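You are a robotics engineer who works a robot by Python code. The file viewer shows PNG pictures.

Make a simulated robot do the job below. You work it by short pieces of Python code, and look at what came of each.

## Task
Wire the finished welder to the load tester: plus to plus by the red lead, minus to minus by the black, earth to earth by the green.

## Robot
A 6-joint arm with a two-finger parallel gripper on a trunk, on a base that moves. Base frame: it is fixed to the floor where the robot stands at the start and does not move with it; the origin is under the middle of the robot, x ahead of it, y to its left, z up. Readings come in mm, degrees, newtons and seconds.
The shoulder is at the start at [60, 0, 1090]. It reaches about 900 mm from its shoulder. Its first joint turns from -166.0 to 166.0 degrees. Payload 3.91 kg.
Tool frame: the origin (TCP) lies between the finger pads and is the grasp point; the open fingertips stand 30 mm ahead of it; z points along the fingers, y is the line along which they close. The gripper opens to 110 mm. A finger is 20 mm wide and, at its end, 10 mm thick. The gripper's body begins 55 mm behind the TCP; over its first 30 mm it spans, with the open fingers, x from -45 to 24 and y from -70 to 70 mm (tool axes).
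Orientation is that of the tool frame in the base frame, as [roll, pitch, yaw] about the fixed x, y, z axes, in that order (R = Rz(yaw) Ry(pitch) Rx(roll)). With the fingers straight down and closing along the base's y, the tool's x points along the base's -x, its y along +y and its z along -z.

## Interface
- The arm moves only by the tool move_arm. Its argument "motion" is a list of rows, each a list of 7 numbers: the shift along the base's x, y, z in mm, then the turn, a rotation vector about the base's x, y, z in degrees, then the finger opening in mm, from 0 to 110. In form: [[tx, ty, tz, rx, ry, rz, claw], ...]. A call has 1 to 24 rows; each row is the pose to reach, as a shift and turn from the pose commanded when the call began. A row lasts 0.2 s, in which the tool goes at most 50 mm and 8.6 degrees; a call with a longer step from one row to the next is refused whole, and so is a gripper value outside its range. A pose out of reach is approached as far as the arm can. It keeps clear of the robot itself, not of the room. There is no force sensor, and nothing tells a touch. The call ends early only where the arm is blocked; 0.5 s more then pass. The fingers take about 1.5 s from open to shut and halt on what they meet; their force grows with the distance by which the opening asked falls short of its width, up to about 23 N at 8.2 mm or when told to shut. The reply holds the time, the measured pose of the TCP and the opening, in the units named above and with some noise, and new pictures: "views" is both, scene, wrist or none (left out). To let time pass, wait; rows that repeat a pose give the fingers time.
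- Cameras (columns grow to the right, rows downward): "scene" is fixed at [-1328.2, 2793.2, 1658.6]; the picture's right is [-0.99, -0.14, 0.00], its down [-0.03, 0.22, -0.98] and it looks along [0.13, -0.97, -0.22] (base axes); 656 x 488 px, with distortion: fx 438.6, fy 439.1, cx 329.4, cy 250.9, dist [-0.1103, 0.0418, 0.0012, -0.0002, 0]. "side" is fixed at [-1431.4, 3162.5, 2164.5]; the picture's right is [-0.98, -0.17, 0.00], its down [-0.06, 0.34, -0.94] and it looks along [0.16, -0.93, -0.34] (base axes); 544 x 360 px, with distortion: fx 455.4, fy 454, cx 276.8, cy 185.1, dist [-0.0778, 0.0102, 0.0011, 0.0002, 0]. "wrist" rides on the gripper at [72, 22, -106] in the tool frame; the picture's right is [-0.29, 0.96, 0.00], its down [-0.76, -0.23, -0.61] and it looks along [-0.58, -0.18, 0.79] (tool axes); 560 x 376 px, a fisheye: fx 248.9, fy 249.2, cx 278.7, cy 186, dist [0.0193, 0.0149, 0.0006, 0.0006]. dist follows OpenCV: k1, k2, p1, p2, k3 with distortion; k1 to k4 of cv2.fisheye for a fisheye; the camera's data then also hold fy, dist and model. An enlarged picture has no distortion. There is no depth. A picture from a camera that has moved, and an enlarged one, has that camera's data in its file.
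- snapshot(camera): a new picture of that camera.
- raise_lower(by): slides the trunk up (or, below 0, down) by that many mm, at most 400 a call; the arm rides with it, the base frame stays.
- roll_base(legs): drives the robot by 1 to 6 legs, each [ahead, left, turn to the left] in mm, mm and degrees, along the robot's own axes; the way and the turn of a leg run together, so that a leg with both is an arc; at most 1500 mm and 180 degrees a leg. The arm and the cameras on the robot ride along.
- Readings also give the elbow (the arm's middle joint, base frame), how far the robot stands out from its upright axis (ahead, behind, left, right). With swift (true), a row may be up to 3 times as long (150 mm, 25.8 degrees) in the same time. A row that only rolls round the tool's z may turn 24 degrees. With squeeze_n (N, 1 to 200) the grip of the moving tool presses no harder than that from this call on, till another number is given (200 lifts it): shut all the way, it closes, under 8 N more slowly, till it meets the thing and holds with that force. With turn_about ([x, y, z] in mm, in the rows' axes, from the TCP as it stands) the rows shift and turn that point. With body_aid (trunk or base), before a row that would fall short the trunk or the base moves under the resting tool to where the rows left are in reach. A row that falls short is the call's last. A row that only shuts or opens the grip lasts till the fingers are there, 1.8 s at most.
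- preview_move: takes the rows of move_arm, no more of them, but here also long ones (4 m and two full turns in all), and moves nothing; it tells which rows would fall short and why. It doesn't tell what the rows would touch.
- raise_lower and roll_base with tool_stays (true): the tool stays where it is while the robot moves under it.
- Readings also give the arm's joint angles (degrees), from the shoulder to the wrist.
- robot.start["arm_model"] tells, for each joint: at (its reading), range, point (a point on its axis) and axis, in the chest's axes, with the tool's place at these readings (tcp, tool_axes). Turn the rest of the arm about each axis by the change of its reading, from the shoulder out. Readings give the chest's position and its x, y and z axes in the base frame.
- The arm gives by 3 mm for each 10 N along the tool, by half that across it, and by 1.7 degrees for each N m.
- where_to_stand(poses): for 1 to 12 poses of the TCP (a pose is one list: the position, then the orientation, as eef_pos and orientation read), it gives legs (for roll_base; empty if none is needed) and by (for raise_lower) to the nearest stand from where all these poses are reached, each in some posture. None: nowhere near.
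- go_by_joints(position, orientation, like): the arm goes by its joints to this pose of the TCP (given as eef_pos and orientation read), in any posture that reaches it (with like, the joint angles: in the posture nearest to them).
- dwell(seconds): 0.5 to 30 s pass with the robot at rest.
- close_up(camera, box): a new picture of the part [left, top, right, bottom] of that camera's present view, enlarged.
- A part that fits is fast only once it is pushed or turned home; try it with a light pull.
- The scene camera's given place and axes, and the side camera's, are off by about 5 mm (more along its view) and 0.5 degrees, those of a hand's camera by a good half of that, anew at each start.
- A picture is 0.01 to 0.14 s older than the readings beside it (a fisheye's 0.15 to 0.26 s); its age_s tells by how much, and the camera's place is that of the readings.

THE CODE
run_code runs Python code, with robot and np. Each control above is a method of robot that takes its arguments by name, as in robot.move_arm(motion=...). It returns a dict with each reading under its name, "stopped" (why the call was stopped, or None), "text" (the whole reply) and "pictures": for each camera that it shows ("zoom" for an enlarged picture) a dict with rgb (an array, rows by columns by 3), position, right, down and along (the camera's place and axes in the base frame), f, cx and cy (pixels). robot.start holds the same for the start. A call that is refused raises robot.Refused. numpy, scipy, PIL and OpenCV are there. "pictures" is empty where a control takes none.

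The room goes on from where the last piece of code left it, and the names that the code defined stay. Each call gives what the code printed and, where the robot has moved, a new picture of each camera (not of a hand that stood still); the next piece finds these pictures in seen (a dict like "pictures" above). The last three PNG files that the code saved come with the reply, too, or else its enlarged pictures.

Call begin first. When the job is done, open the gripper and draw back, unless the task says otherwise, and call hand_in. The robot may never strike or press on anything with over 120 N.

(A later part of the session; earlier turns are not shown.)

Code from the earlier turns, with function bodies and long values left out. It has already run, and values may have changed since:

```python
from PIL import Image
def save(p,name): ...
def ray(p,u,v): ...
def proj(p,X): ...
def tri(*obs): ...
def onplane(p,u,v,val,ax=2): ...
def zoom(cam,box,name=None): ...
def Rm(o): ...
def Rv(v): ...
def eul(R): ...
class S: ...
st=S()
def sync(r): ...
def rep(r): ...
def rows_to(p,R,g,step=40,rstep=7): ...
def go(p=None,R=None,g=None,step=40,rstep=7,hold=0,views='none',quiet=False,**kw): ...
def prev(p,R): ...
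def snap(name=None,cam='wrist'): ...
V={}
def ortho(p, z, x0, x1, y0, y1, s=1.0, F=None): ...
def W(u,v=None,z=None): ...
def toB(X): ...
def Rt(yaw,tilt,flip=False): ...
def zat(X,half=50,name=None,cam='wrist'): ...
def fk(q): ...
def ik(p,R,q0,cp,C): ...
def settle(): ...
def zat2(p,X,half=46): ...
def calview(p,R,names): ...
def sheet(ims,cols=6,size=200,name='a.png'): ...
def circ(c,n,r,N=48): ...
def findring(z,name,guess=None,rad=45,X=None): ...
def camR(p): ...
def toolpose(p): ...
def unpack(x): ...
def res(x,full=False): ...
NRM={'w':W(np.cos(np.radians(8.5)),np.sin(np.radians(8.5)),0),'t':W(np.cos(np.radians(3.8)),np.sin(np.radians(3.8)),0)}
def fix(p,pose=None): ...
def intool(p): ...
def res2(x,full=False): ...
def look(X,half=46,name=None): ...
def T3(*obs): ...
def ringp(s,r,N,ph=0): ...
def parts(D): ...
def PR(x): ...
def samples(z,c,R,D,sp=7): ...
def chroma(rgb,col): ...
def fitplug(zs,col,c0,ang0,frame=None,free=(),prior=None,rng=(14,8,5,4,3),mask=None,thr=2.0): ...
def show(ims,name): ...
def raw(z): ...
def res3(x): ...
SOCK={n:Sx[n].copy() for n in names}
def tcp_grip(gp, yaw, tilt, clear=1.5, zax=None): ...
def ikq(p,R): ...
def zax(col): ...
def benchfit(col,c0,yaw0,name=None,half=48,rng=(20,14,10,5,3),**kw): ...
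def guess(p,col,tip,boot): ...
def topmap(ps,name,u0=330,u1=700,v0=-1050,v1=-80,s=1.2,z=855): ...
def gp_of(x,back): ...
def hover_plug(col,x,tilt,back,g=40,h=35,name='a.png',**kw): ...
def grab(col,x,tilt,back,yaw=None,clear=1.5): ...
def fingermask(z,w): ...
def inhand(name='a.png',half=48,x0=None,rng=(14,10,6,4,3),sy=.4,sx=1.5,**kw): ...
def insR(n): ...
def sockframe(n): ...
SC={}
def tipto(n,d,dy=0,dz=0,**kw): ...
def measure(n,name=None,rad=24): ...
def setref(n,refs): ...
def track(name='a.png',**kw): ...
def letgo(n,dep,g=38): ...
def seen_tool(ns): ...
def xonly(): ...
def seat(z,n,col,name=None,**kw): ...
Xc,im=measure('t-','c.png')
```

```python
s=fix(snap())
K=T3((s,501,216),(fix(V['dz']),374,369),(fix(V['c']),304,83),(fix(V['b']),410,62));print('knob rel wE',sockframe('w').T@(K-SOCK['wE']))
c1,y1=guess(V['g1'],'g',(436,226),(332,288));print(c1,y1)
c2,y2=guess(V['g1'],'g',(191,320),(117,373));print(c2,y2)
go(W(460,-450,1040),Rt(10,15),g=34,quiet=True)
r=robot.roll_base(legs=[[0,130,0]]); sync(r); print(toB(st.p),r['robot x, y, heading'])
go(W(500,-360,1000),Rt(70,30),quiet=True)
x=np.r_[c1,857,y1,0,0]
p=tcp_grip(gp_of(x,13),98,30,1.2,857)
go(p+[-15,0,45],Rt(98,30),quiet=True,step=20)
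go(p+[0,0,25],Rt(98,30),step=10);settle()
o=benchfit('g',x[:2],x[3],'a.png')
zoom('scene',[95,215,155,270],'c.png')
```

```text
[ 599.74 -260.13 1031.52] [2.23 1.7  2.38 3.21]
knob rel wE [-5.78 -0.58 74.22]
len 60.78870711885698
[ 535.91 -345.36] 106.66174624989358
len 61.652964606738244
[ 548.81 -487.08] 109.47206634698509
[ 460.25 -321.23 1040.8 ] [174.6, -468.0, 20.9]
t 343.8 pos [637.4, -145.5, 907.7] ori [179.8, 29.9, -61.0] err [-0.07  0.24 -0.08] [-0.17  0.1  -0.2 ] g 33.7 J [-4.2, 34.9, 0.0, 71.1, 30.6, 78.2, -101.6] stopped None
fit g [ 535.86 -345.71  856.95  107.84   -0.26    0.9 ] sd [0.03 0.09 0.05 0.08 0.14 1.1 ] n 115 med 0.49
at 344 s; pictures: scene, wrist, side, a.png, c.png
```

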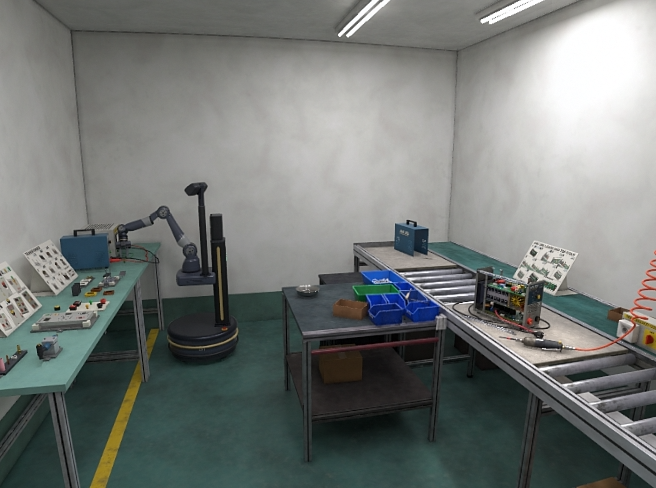

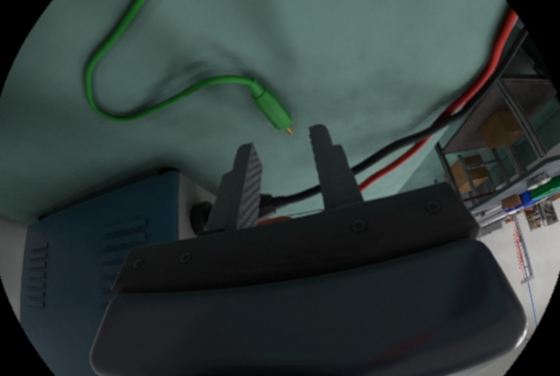

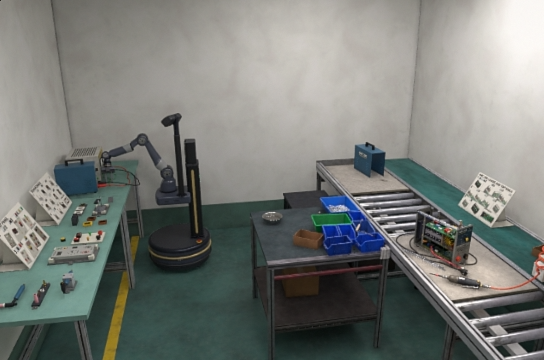

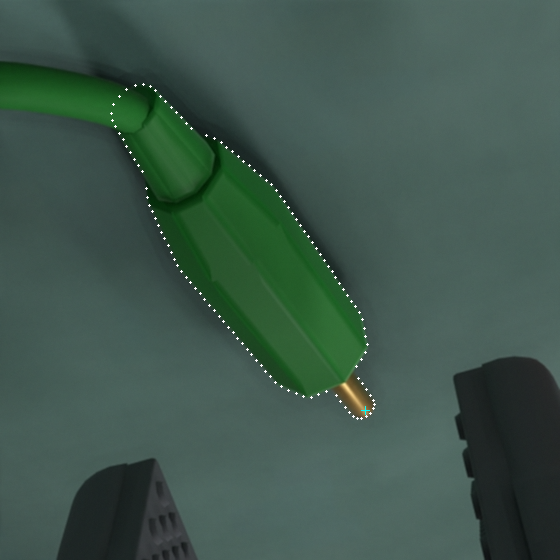

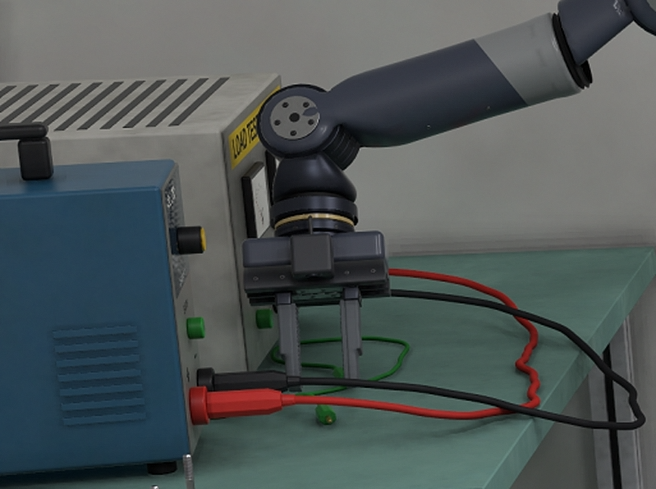

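```python
grab('g',o[0],30,14,yaw=98,clear=0.7)
settle();o=inhand('a.png',half=40,rng=(20,14,10,6,4,3))
go(st.p+W(-8,0,25),step=6);settle();o=inhand('b.png',half=40,x0=st.x)
```

```text
t 346.2 pos [638.2, -146.0, 880.7] ori [179.8, 30.1, -61.1] err [-0.32  0.93 -1.58] [ 0.   0.2 -0.3] g 33.7 J [-4.0, 36.5, 0.0, 73.4, 31.1, 75.0, -103.7] stopped None
t 347.2 pos [638.6, -146.7, 881.7] ori [179.8, 29.9, -60.6] err [ 0.08  0.23 -0.58] [-0.17  0.1   0.2 ] g 11.7 J [-4.1, 36.7, 0.0, 73.0, 30.9, 75.5, -103.9] stopped None
expected in hand [ 23.89   0.   -25.28]
fit g [ 24.76   0.06 -25.39  -0.15   0.42  -0.45] sd [0.37 0.07 0.2  0.09 0.27 0.74] n 76 med 0.32
tip in H [ 40.76   0.02 -25.27]
t 349.3 pos [630.6, -149.0, 907.3] ori [179.8, 29.9, -60.6] err [-0.46  0.83  0.02] [-0.17  0.1   0.2 ] g 11.7 J [-4.2, 34.0, 0.0, 72.7, 30.6, 77.9, -102.3] stopped None
fit g [ 25.79  -0.12 -25.98  -0.12   0.7   -0.44] sd [0.4  0.08 0.21 0.1  0.29 0.75] n 78 med 0.42
tip in H [ 41.79  -0.15 -25.79]
at 350 s; pictures: scene, wrist, side, a.png, b.png
```

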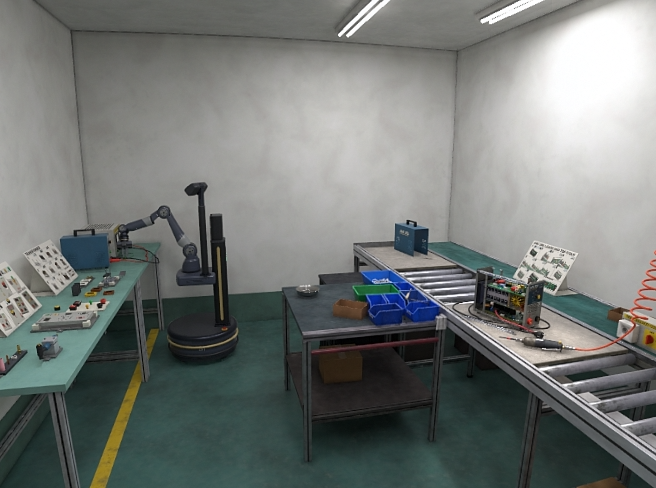

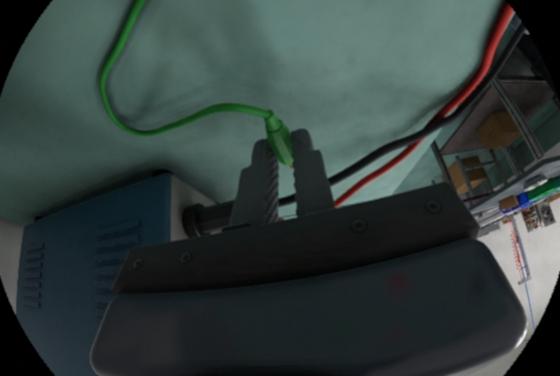

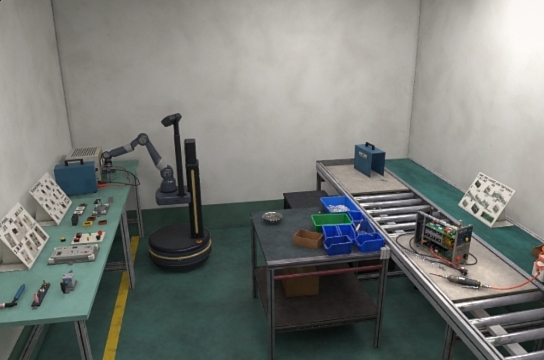

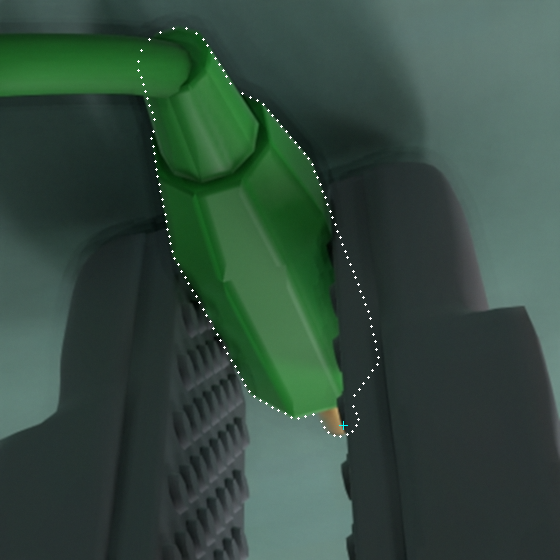

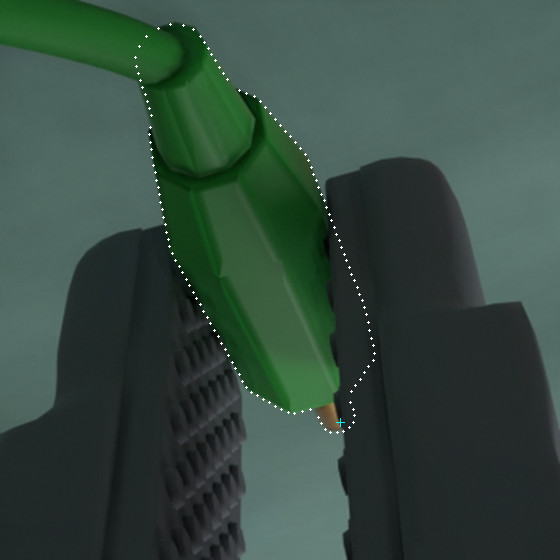

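```python
x_first=np.array([24.7,0.05,-25.35,-0.15,0.4,-0.4])
go(W(510,-360,975),Rt(80,30),step=10,quiet=True)
go(W(510,-300,990),Rt(25,30),step=10,quiet=True)
settle();o=inhand('a.png',half=40,x0=x_first,sx=.4)
tipto('wE',30,8,0,step=8);settle()
o=inhand('a.png',half=40,x0=x_first,sx=.4)
Xc,im=measure('wE','b.png')
zat(SOCK['wE']+W(-35,0,25),18,'c.png','scene')
```

```text
fit g [ 24.9    0.11 -25.7    0.25   0.25  -0.22] sd [0.28 0.06 0.15 0.09 0.21 0.71] n 75 med 0.3
tip in H [ 40.9    0.18 -25.63]
t 356.1 pos [592.0, -48.8, 982.7] ori [-179.9, 29.7, -150.3] err [-0.59  0.56 -0.41] [-0.1  0.   0.1] g 11.7 J [-31.4, 22.3, 0.0, 76.2, -13.3, 54.5, 27.5] stopped None
fit g [ 25.05   0.16 -25.76   0.42   0.36   0.01] sd [0.28 0.07 0.15 0.1  0.22 0.72] n 79 med 0.43
tip in H [ 41.04   0.28 -25.66]
wE q 67 r 2.83 by readings [-0.   -0.37  0.14] by command [ 0.44 -1.37  0.1 ] socket-tip [30.29 -9.47  0.13]
at 357 s; pictures: scene, wrist, side, a.png, b.png, c.png
```

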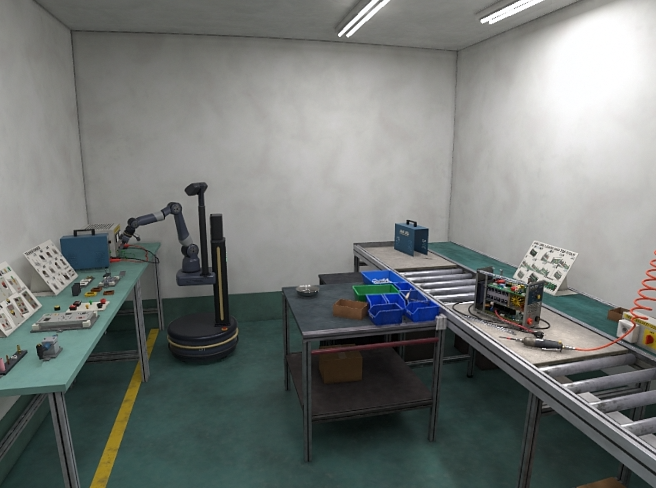

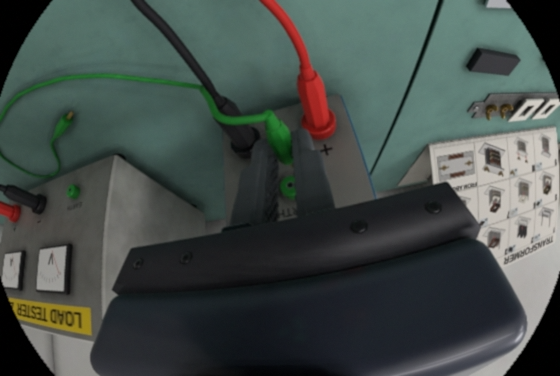

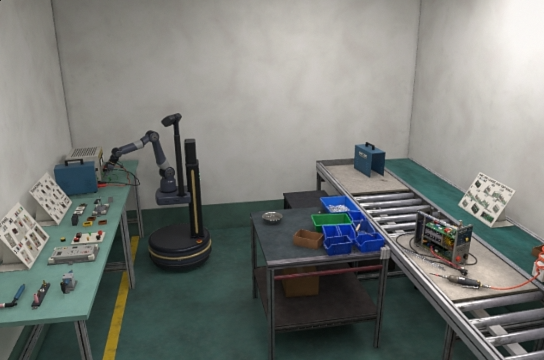

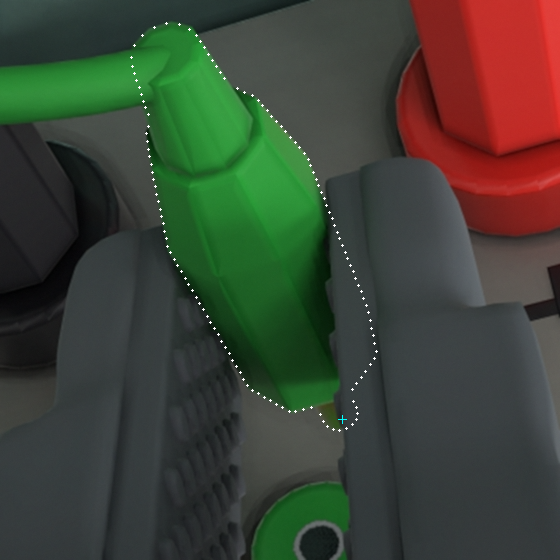

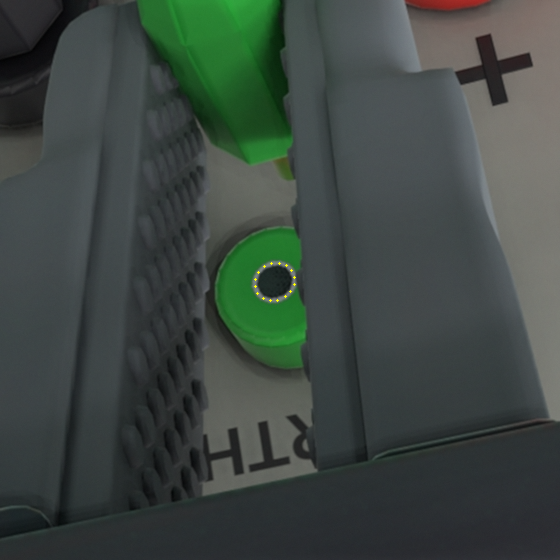

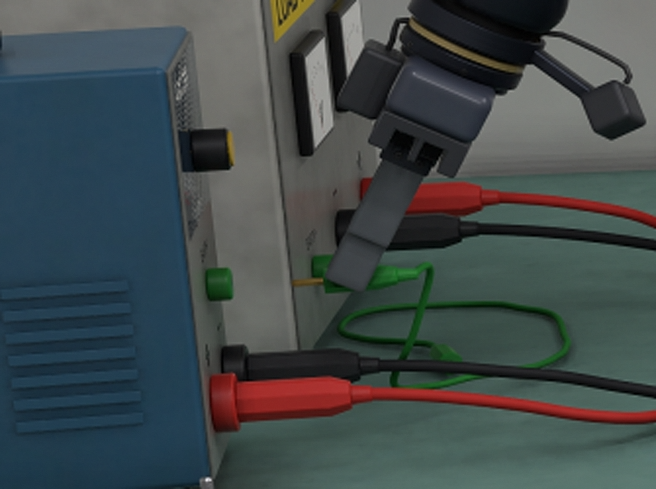

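```python
SC['wE']=Xc
tipto('wE',16,4.5,0,step=4,quiet=True);settle();Xc2,im=measure('wE','a.png')
tipto('wE',8,2.5,0,step=3,quiet=True);settle();Xc3,im=measure('wE','b.png')
def sidez(n,name,half=8,off=-10):
    ims=[]
    for i in range(4):
        z=zat(SOCK[n]+W(off+24,0,0),half,None,'scene');ims.append(z['rgb'].astype(float))
    Image.fromarray(np.clip(np.mean(ims,0)*1.4,0,255).astype(np.uint8)).save(name);return z
z=sidez('wE','c.png')
```

```text
wE q 34 r 2.62 by readings [-0.   -1.08 -0.22] by command [ 1.05 -1.42  0.13] socket-tip [16.61 -4.55  0.03]
wE q 26 r 2.72 by readings [-0.   -0.68 -0.54] by command [ 1.12 -1.16  0.05] socket-tip [ 8.68 -2.29 -0.05]
at 360 s; pictures: scene, wrist, side, a.png, b.png, c.png
```

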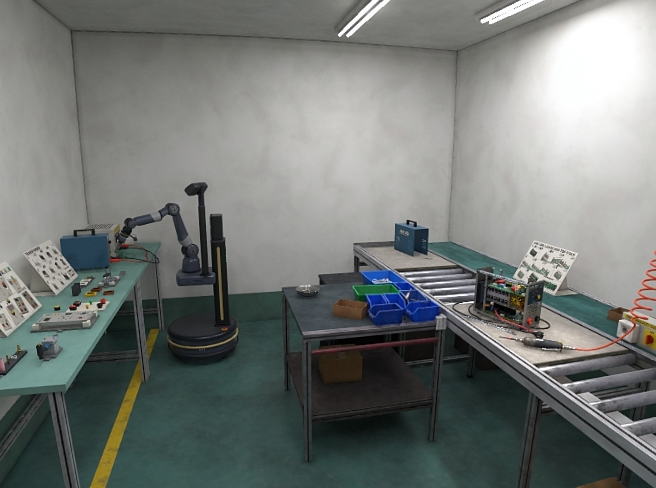

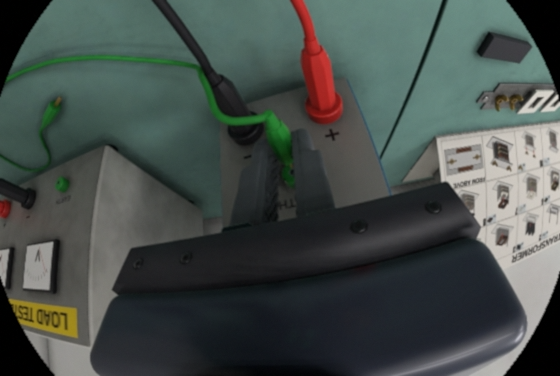

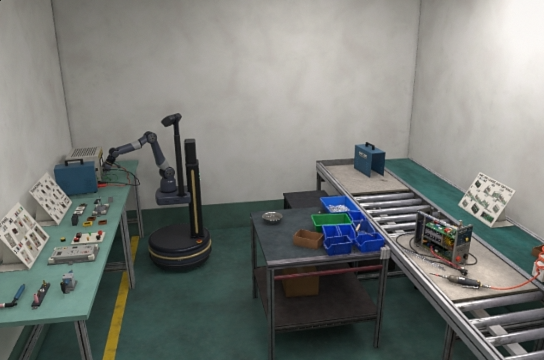

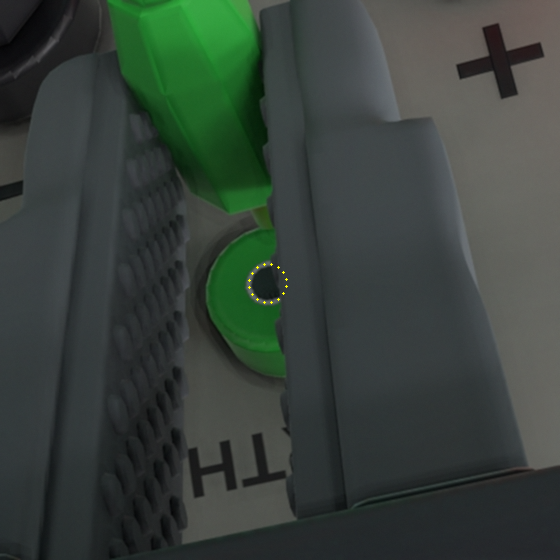

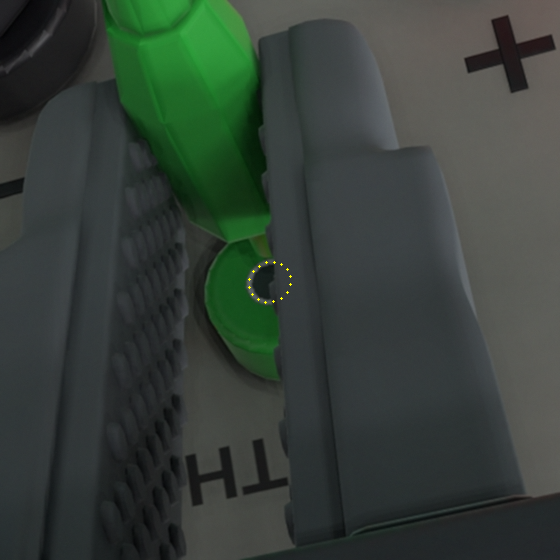

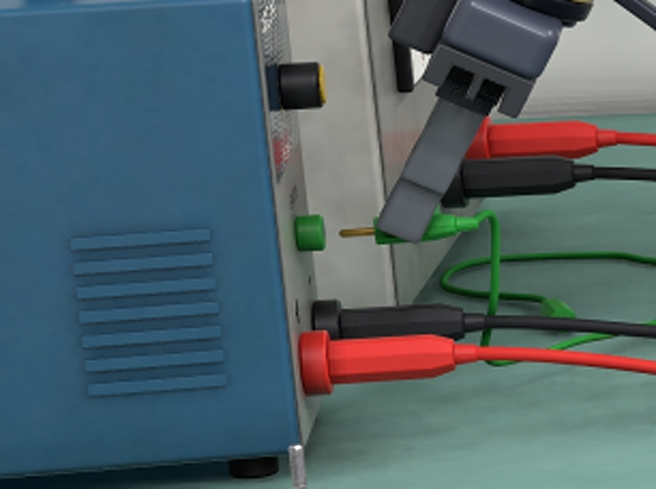

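```python
SC['wE']=(Xc+Xc2+Xc3)/3+[0,0,.2]
RS={}
for m,(o_,d_) in seen_tool(['tE']).items():
    o_=st.p+st.R@o_;d_=st.R@d_;nn=NRM['t'];RS[m]=o_+d_*((SOCK[m]-o_)@nn)/(d_@nn)
st.ref=('wE',RS)
tipto('wE',3,0,0,step=2,quiet=True);track('a.png',half=40,sx=.4);xonly()
tipto('wE',-2,0,0,step=1,quiet=True);track('b.png',half=40,sx=.4);xonly()
tipto('wE',-5,0,0,step=1,quiet=True);track('c.png',half=40,sx=.4);xonly()
```

```text
socket-tip cmd [2.79 0.06 0.2 ] seen-cmd [ 0.26  0.13 -0.04] ['tE'] reading-cmd [ 0.24  0.24 -0.82] in hand [ 0.21 -0.04 -0.19 -0.05 -0.03  0.27] g 11.7
   depth cmd -3.0  lag -0.3  depth seen -2.7
socket-tip cmd [-2.19 -0.08 -0.03] seen-cmd [0.34 0.14 0.  ] ['tE'] reading-cmd [-0.58  1.3  -0.72] in hand [ 0.19  0.05 -0.02  0.09  0.2   0.3 ] g 11.7
   depth cmd 2.0  lag -0.4  depth seen 2.4
socket-tip cmd [-5.21 -0.09  0.02] seen-cmd [-0.55 -0.13 -0.21] ['tE'] reading-cmd [-2.69  0.45  0.38] in hand [ 0.21  0.07 -0.06  0.1   0.16  0.47] g 11.7
   depth cmd 5.0  lag 0.6  depth seen 4.4
at 365 s; pictures: scene, wrist, side, a.png, b.png, c.png
```

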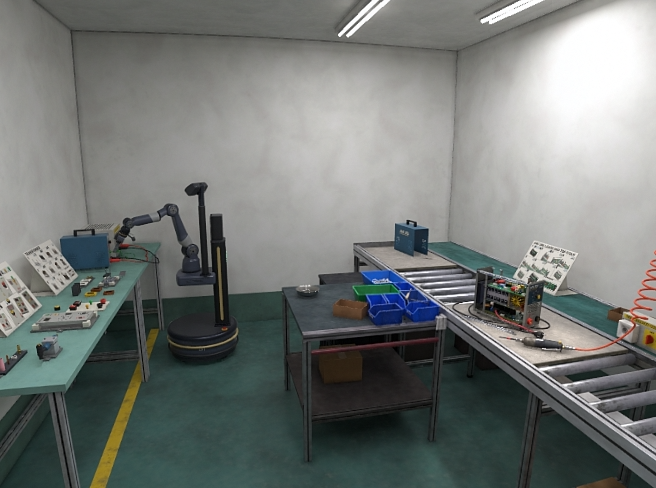

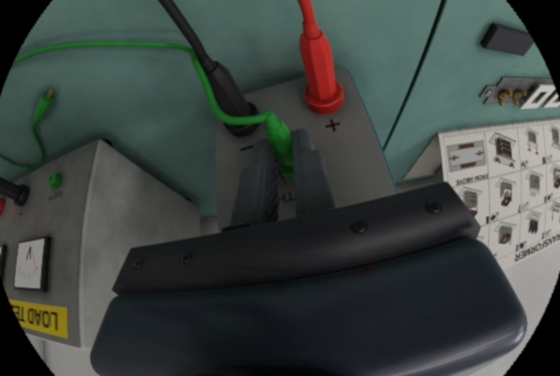

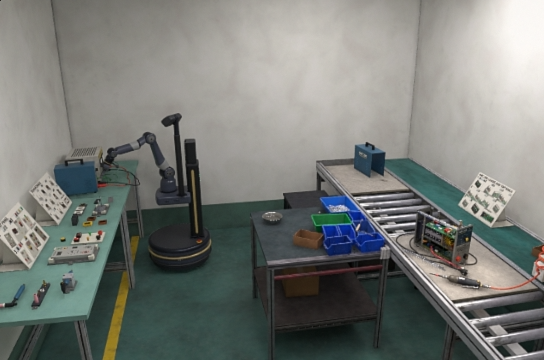

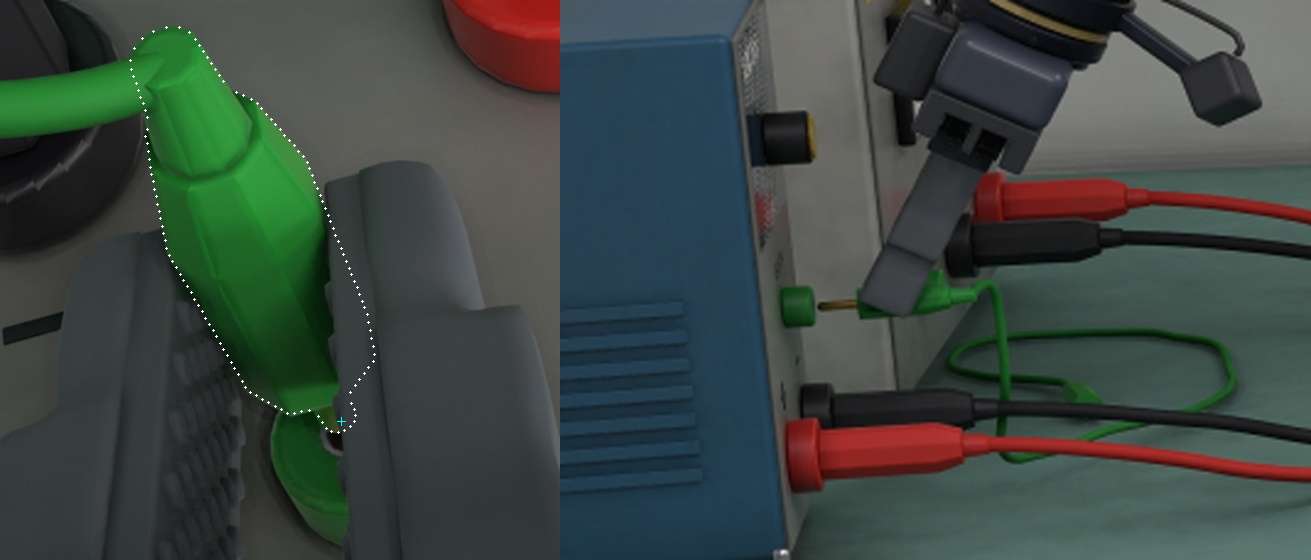

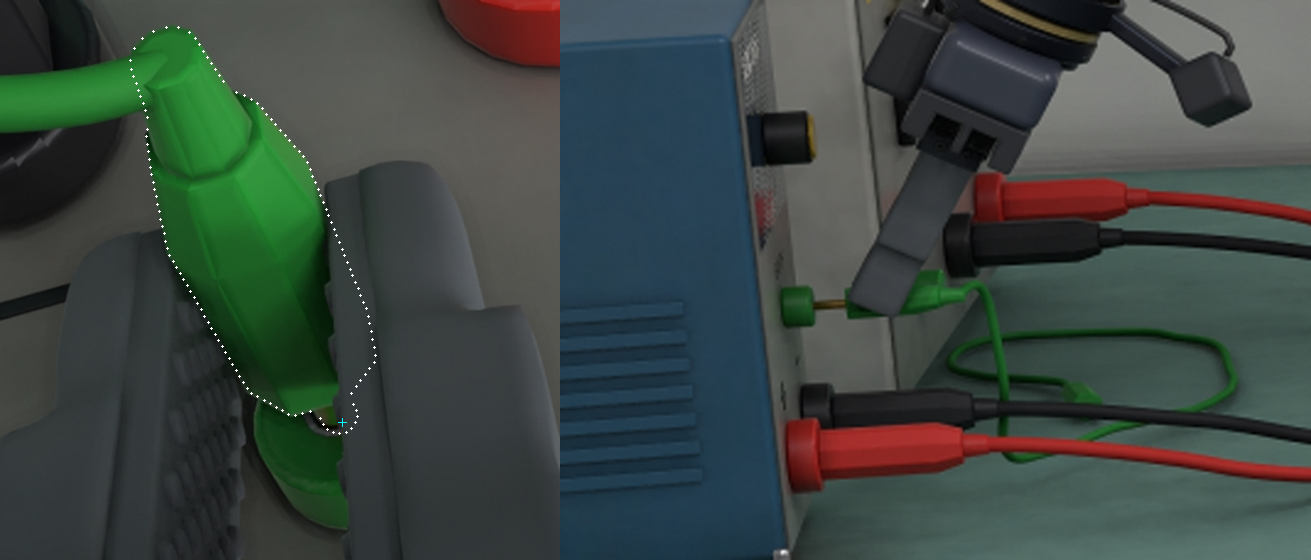

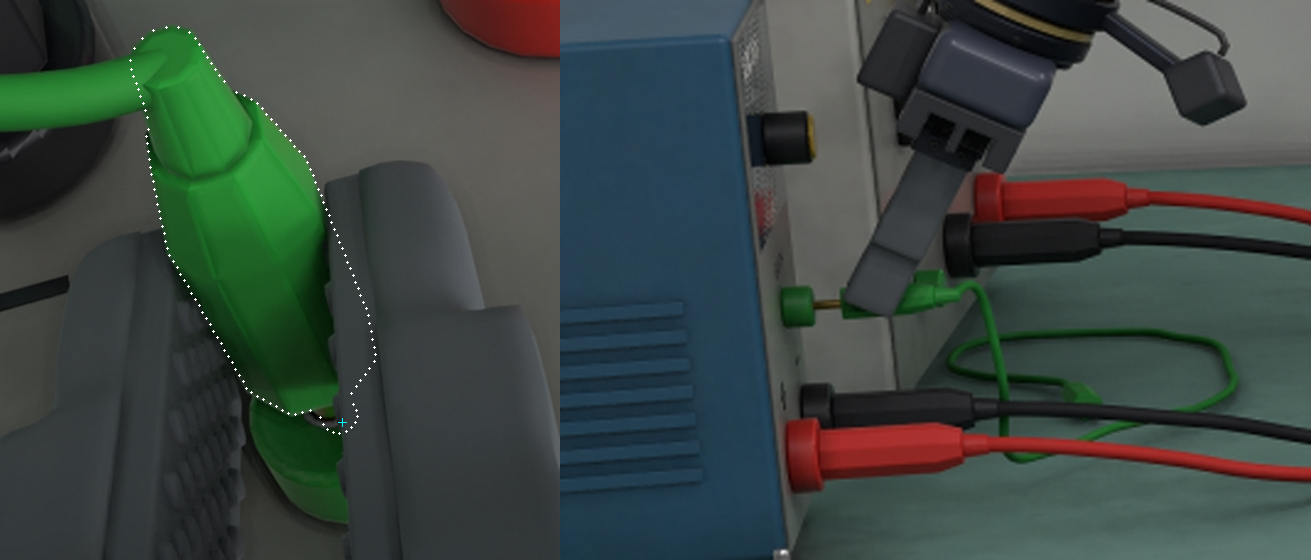

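```python
for d,nm in ((11,'a.png'),(15,'b.png'),(18,'c.png')):
    tipto('wE',-d,0,0,step=1,quiet=True);track(nm,half=40,sx=.8);xonly()
```

```text
socket-tip cmd [-11.4   -0.12   0.13] seen-cmd [-2.11 -0.79 -0.08] ['tE'] reading-cmd [-2.26  2.41  0.18] in hand [ 0.4   0.07 -0.19  0.19  0.23  0.84] g 11.7
   depth cmd 11.0  lag 2.4  depth seen 8.6
socket-tip cmd [-15.52  -0.09   0.15] seen-cmd [-4.03 -1.35 -0.44] ['tE'] reading-cmd [-4.3   0.6   0.58] in hand [ 0.52  0.05 -0.25  0.18  0.37  1.05] g 11.7
   depth cmd 15.0  lag 4.5  depth seen 10.5
socket-tip cmd [-18.28   0.06   0.  ] seen-cmd [-3.49 -1.18 -0.26] ['tE'] reading-cmd [-3.69  1.87 -0.22] in hand [ 0.29 -0.04 -0.08 -0.05  0.29  0.61] g 11.7
   depth cmd 18.0  lag 3.9  depth seen 14.1
at 371 s; pictures: scene, wrist, side, a.png, b.png, c.png
```

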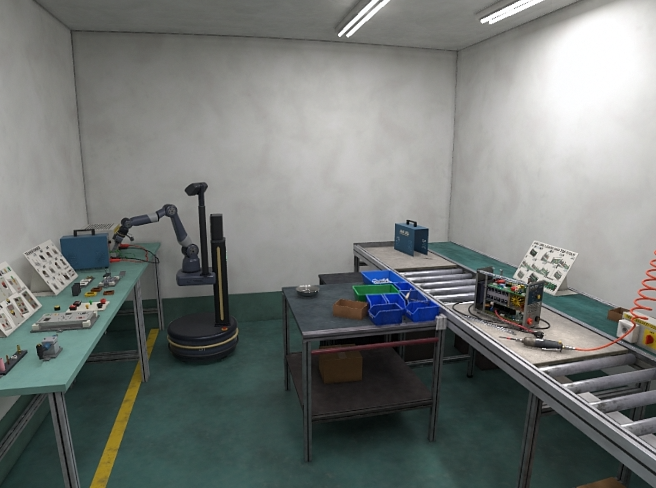

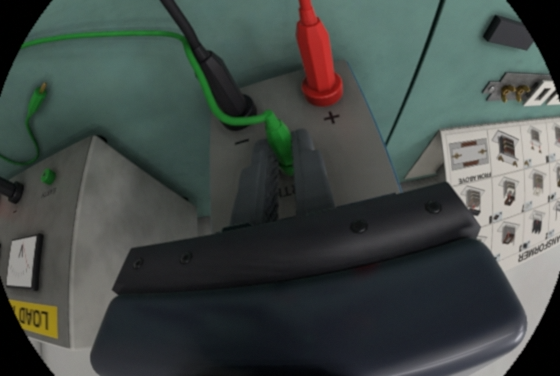

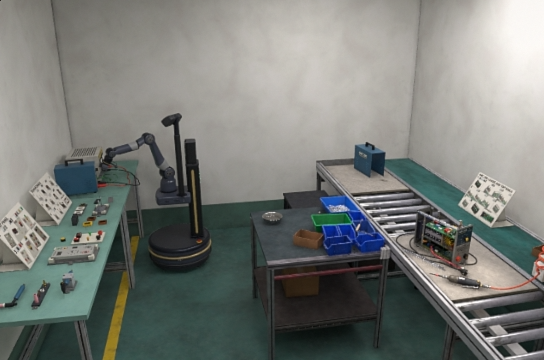

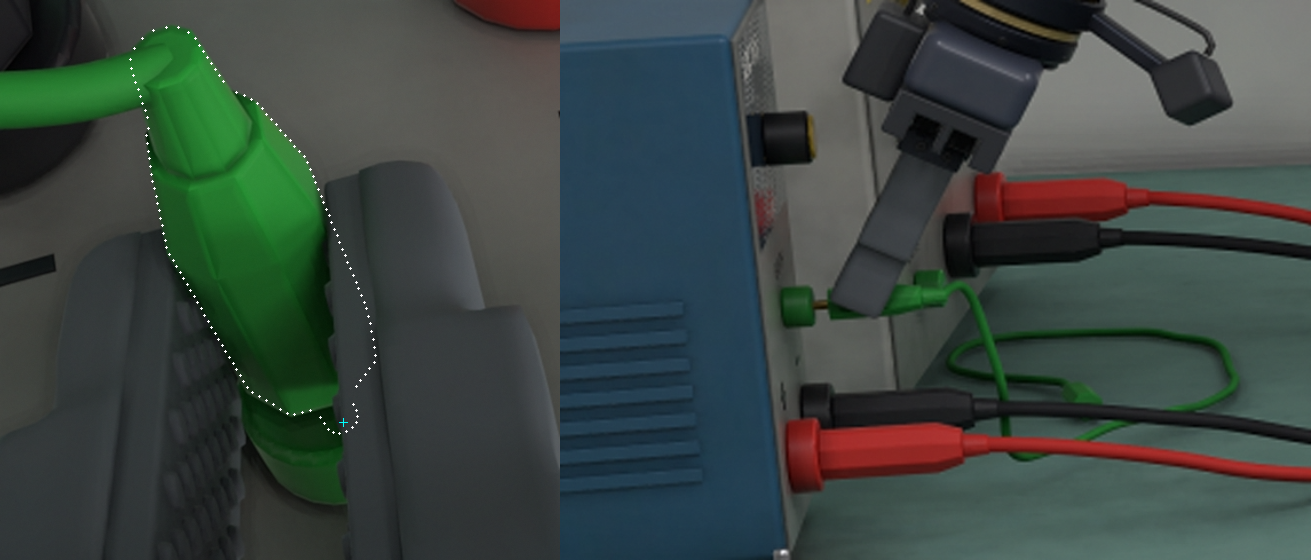

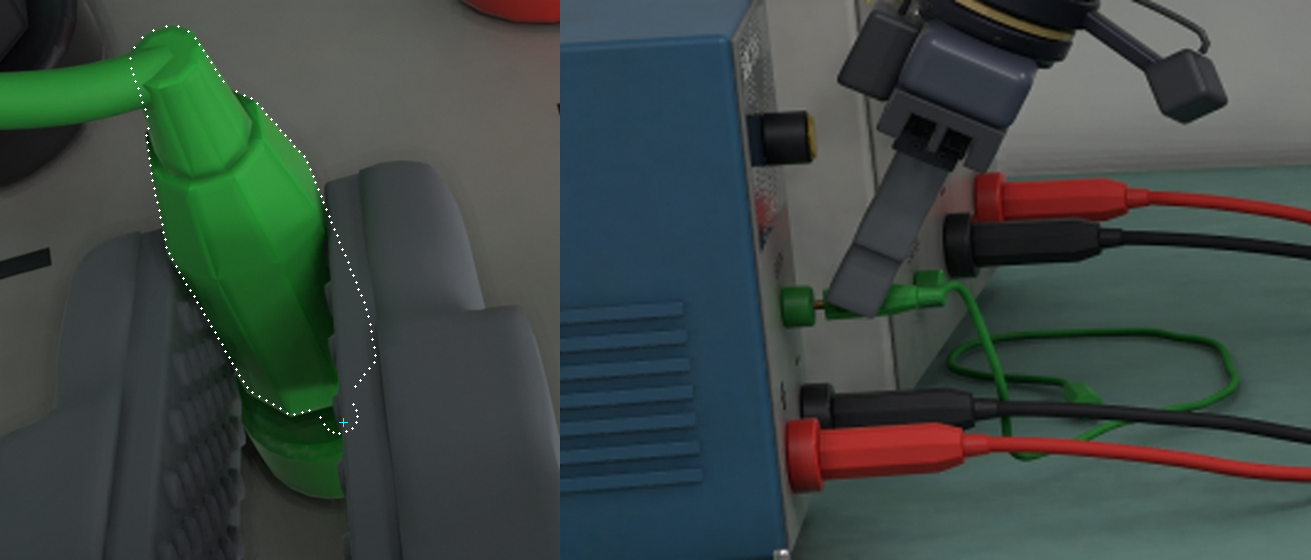

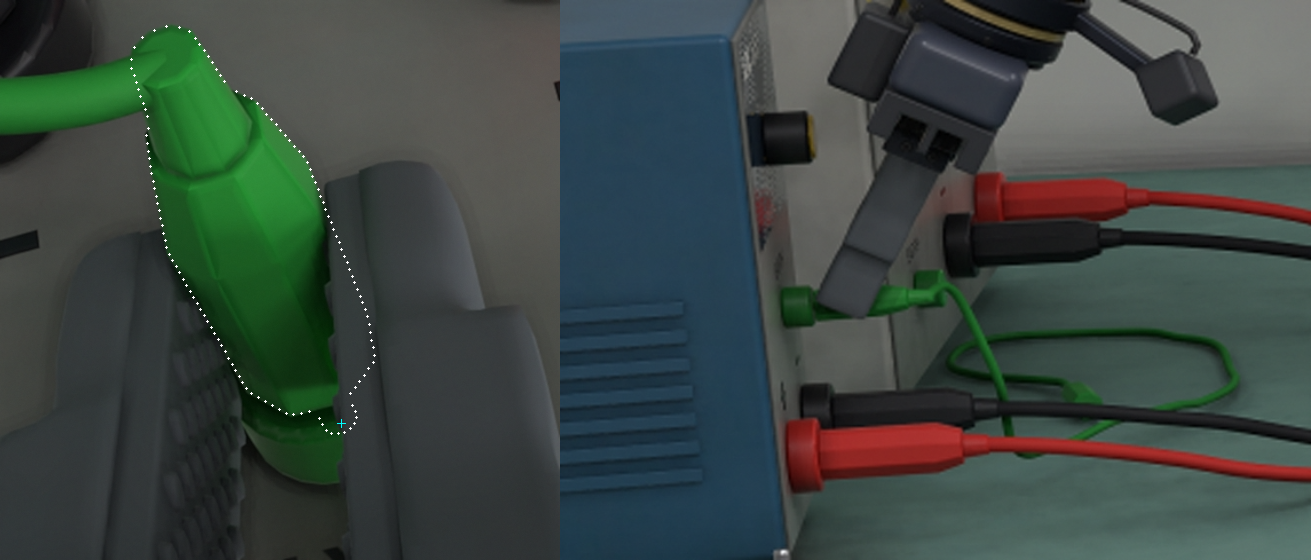

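```python
for d,nm in ((19.5,'a.png'),(20.7,'b.png'),(12.3,'c.png')):
    tipto('wE',-d,0,0,step=1,quiet=True);track(nm,half=40,sx=.8);xonly()
```

```text
socket-tip cmd [-19.97   0.03   0.22] seen-cmd [-4.11 -1.41 -0.25] ['tE'] reading-cmd [-3.8   1.08  0.08] in hand [ 0.47 -0.03 -0.29  0.04  0.28  0.88] g 11.7
   depth cmd 19.5  lag 4.6  depth seen 14.9
socket-tip cmd [-21.    -0.01   0.15] seen-cmd [-5.47 -1.98 -0.11] ['tE'] reading-cmd [-4.87  1.12  0.18] in hand [ 0.3  -0.   -0.2   0.06  0.19  0.63] g 11.7
   depth cmd 20.7  lag 6.1  depth seen 14.6
socket-tip cmd [-12.75  -0.08   0.11] seen-cmd [ 2.89  1.09 -0.07] ['tE'] reading-cmd [ 2.55  1.22 -1.02] in hand [ 0.46  0.03 -0.22  0.18  0.41  0.84] g 11.7
   depth cmd 12.3  lag -3.2  depth seen 15.5
at 376 s; pictures: scene, wrist, side, a.png, b.png, c.png
```

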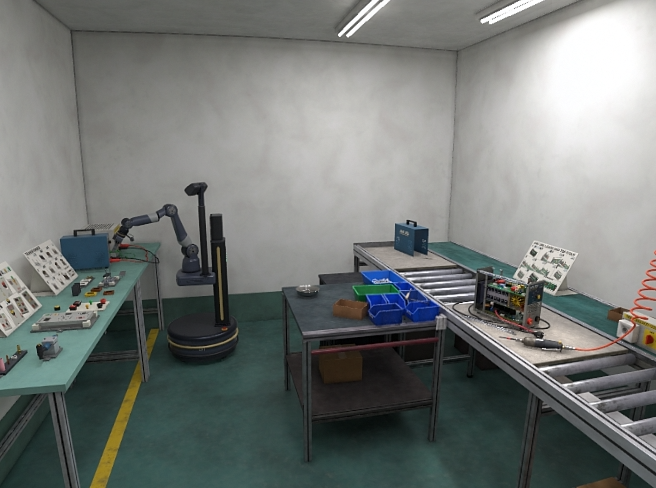

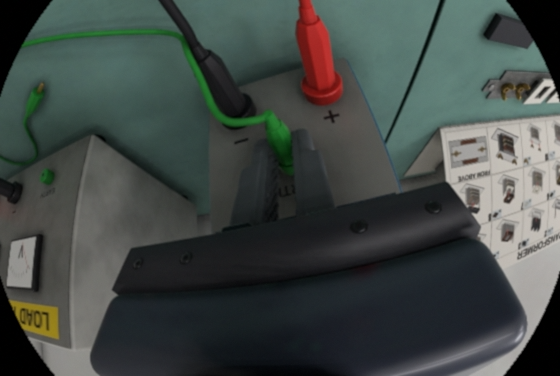

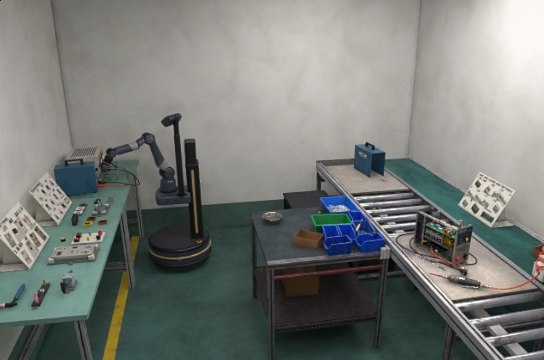

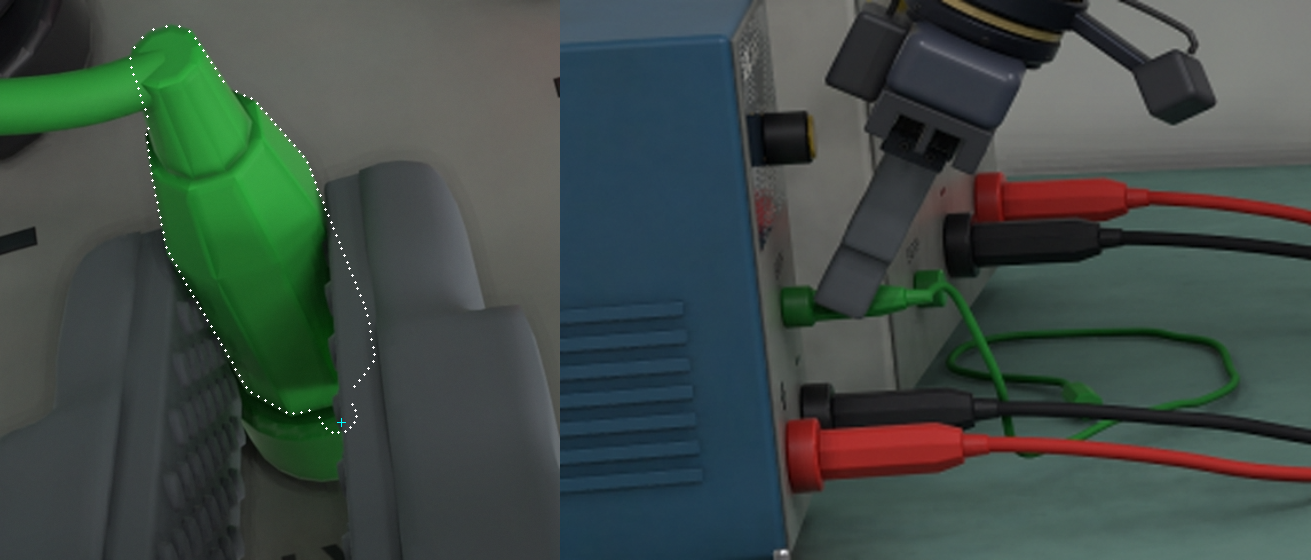

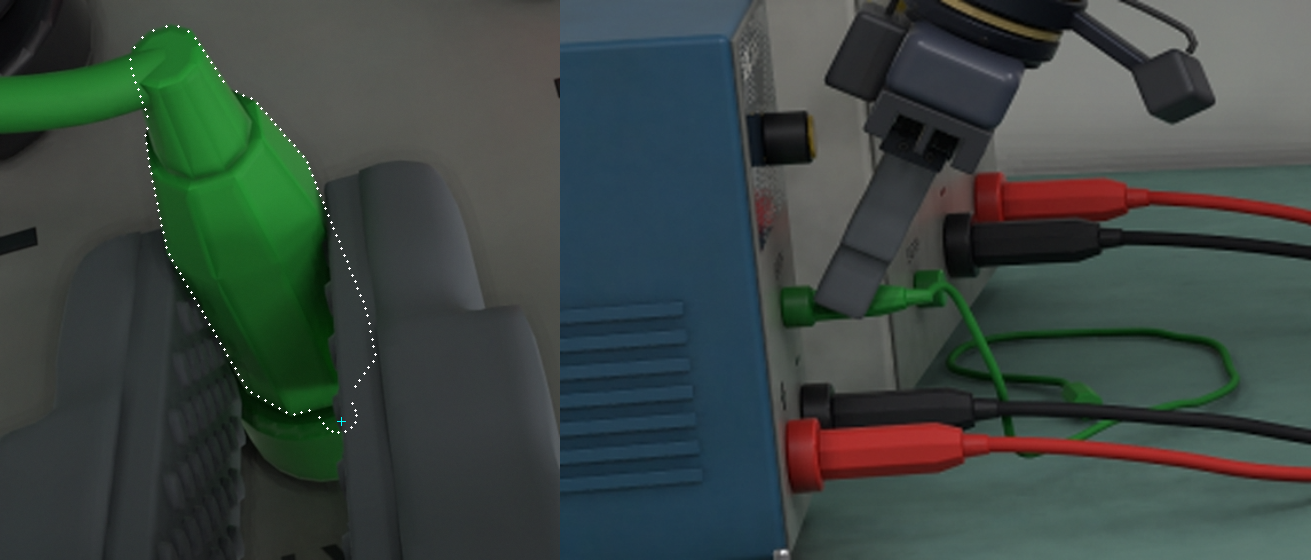

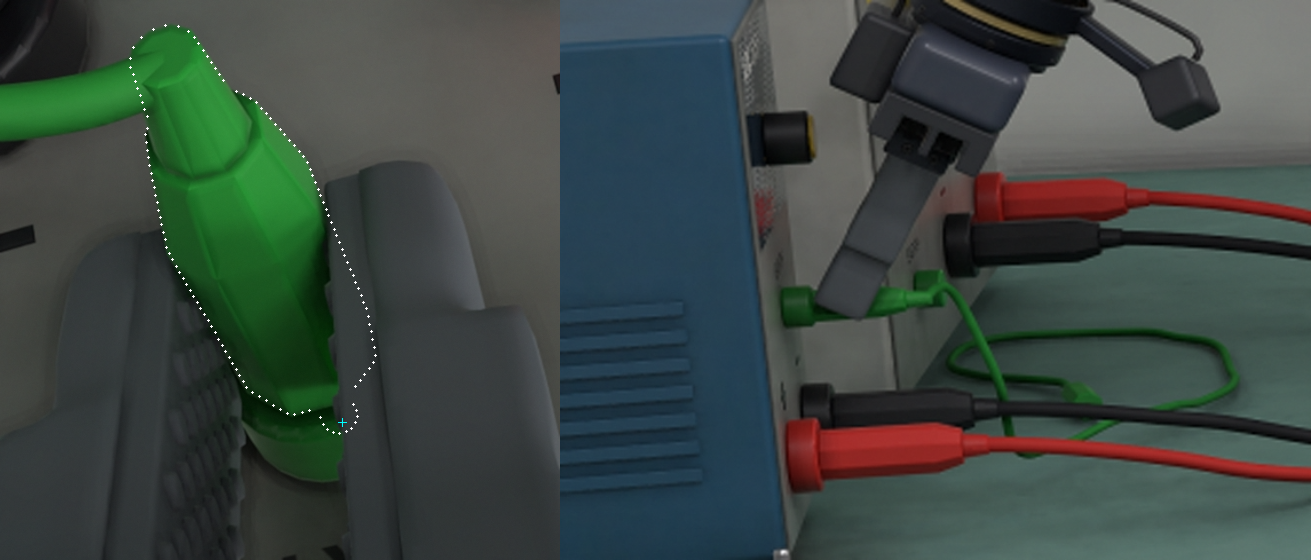

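```python
letgo('wE',15.0,g=30)
go(W(535,-259,1080),Rt(8.5,10),g=110);settle()
V['top3']=look(W(590,-259,935),70,'a.png')
go(W(490,-480,1030),Rt(0,5));settle()
V['g2']=look(W(560,-490,857),110,'b.png')
topmap([V['g2']],'c.png',u0=400,u1=700,v0=-750,v1=-300,s=2.2)
```

```text
t 380.6 pos [607.4, -49.8, 1060.5] ori [-179.9, 29.7, -150.5] err [-1.52  0.65  0.49] [-0.04 -0.09  0.07] g 29.9 J [-29.7, 22.2, 0.0, 63.0, -11.1, 67.2, 22.8] stopped None
t 381.6 pos [591.2, -46.0, 1079.8] ori [-179.7, 9.9, -150.1] err [-1.34  0.97 -0.2 ] [-0.31 -0.06  0.05] g 100.3 J [-28.8, 32.3, 0.0, 41.2, -3.5, 97.0, 18.9] stopped None
t 384.0 pos [630.9, -268.4, 1029.8] ori [-179.9, 4.8, -158.4] err [ 0.01  0.82 -0.2 ] [-0.17  0.15  0.29] g 110.0 J [-3.4, 17.0, 0.0, 70.3, -0.2, 87.7, 2.6] stopped None
at 385 s; pictures: scene, wrist, side, a.png, b.png, c.png
```

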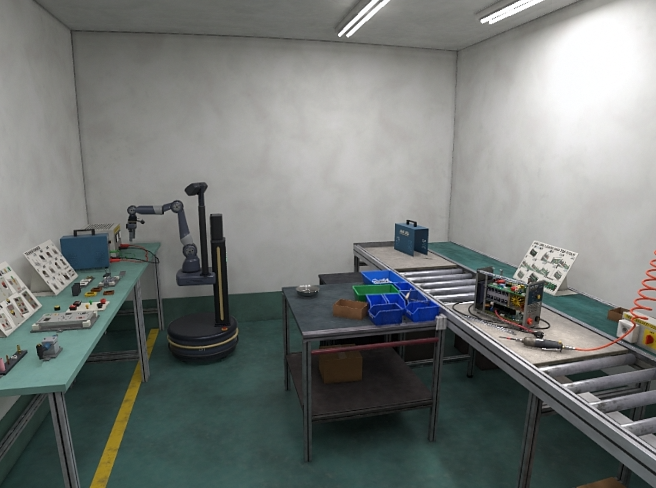

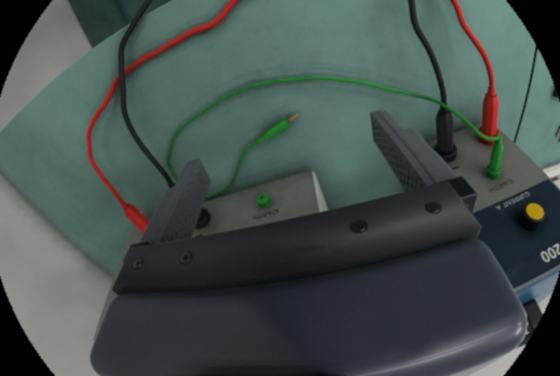

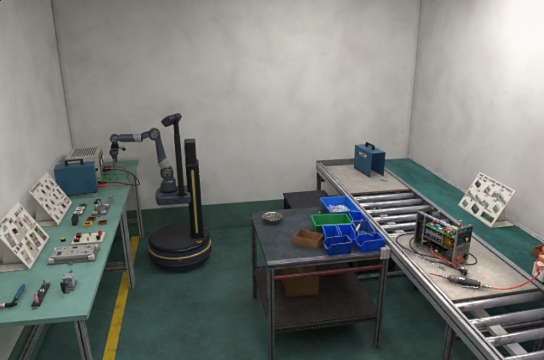

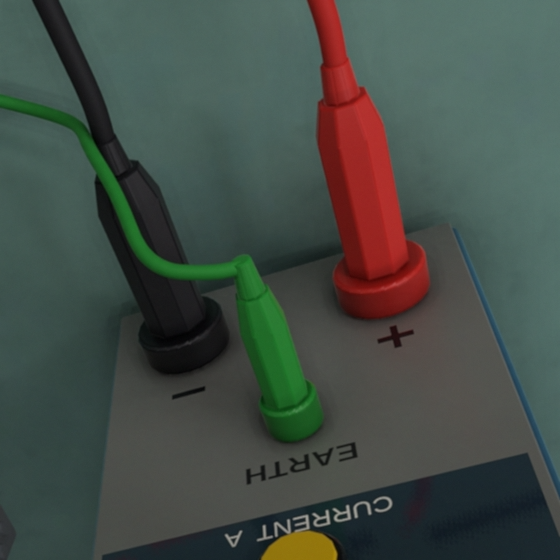

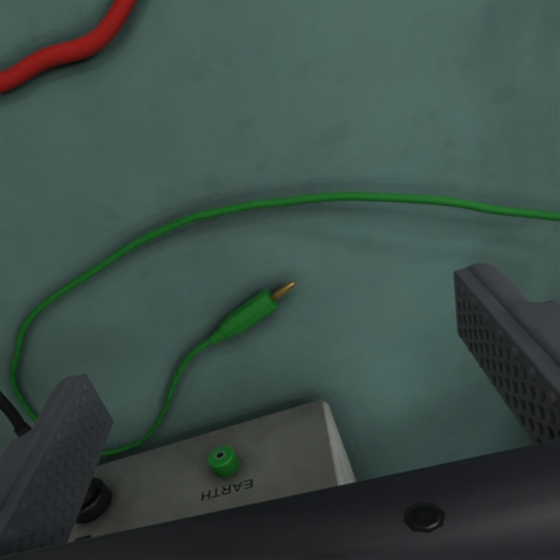

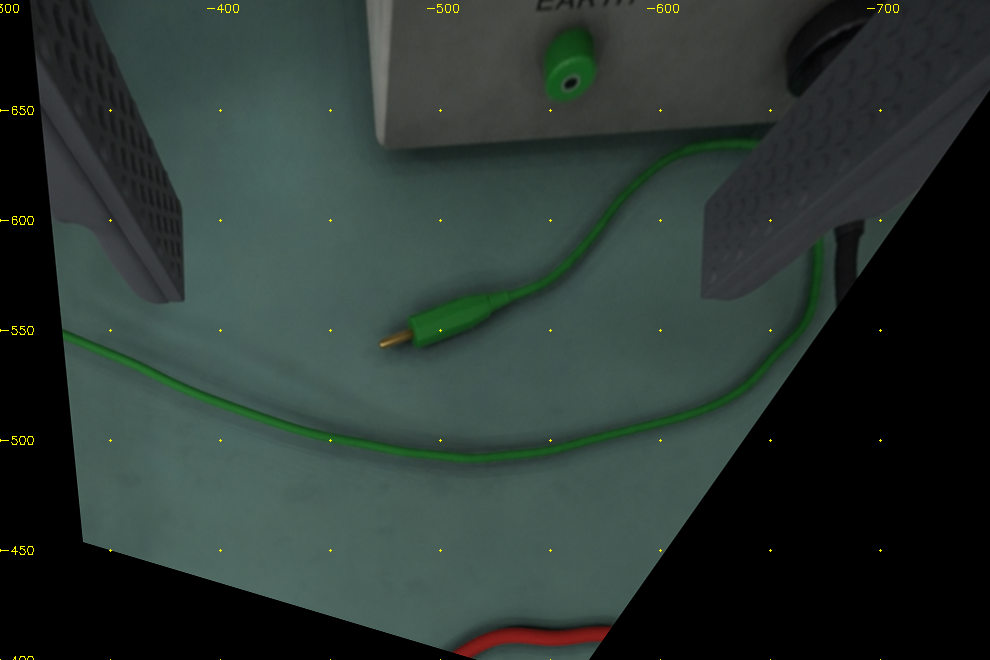

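```python
c2,y2=guess(V['g2'],'g',(294,285),(215,338));print(c2,y2)
x=np.r_[c2,857,y2,0,0];print(gp_of(x,16))
go(W(490,-500,1000),Rt(70,28),g=60,quiet=True)
p=tcp_grip((540,gp_of(x,16)[1]),88,28,0.9,857)
go(p+W(-20,0,50),Rt(88,28),quiet=True,step=15)
go(p+[0,0,22],step=6);settle()
o=benchfit('g',x[:2],x[3],'a.png')
zoom('scene',[95,215,155,270],'c.png')
```

```text
len 58.54917532219547
[ 548.98 -487.13] 109.75974142263861
[ 554.39 -502.19]
t 390.3 pos [687.7, -280.2, 903.6] ori [180.0, 27.8, -71.1] err [-0.9   0.28 -1.08] [-0.19 -0.07 -0.4 ] g 60.0 J [11.9, 33.6, 0.0, 73.3, 27.9, 79.7, -106.9] stopped None
fit g [ 549.41 -487.53  856.96  110.74   -0.1     6.2 ] sd [0.03 0.08 0.05 0.12 0.14 0.5 ] n 132 med 0.37
at 391 s; pictures: scene, wrist, side, a.png, c.png
```

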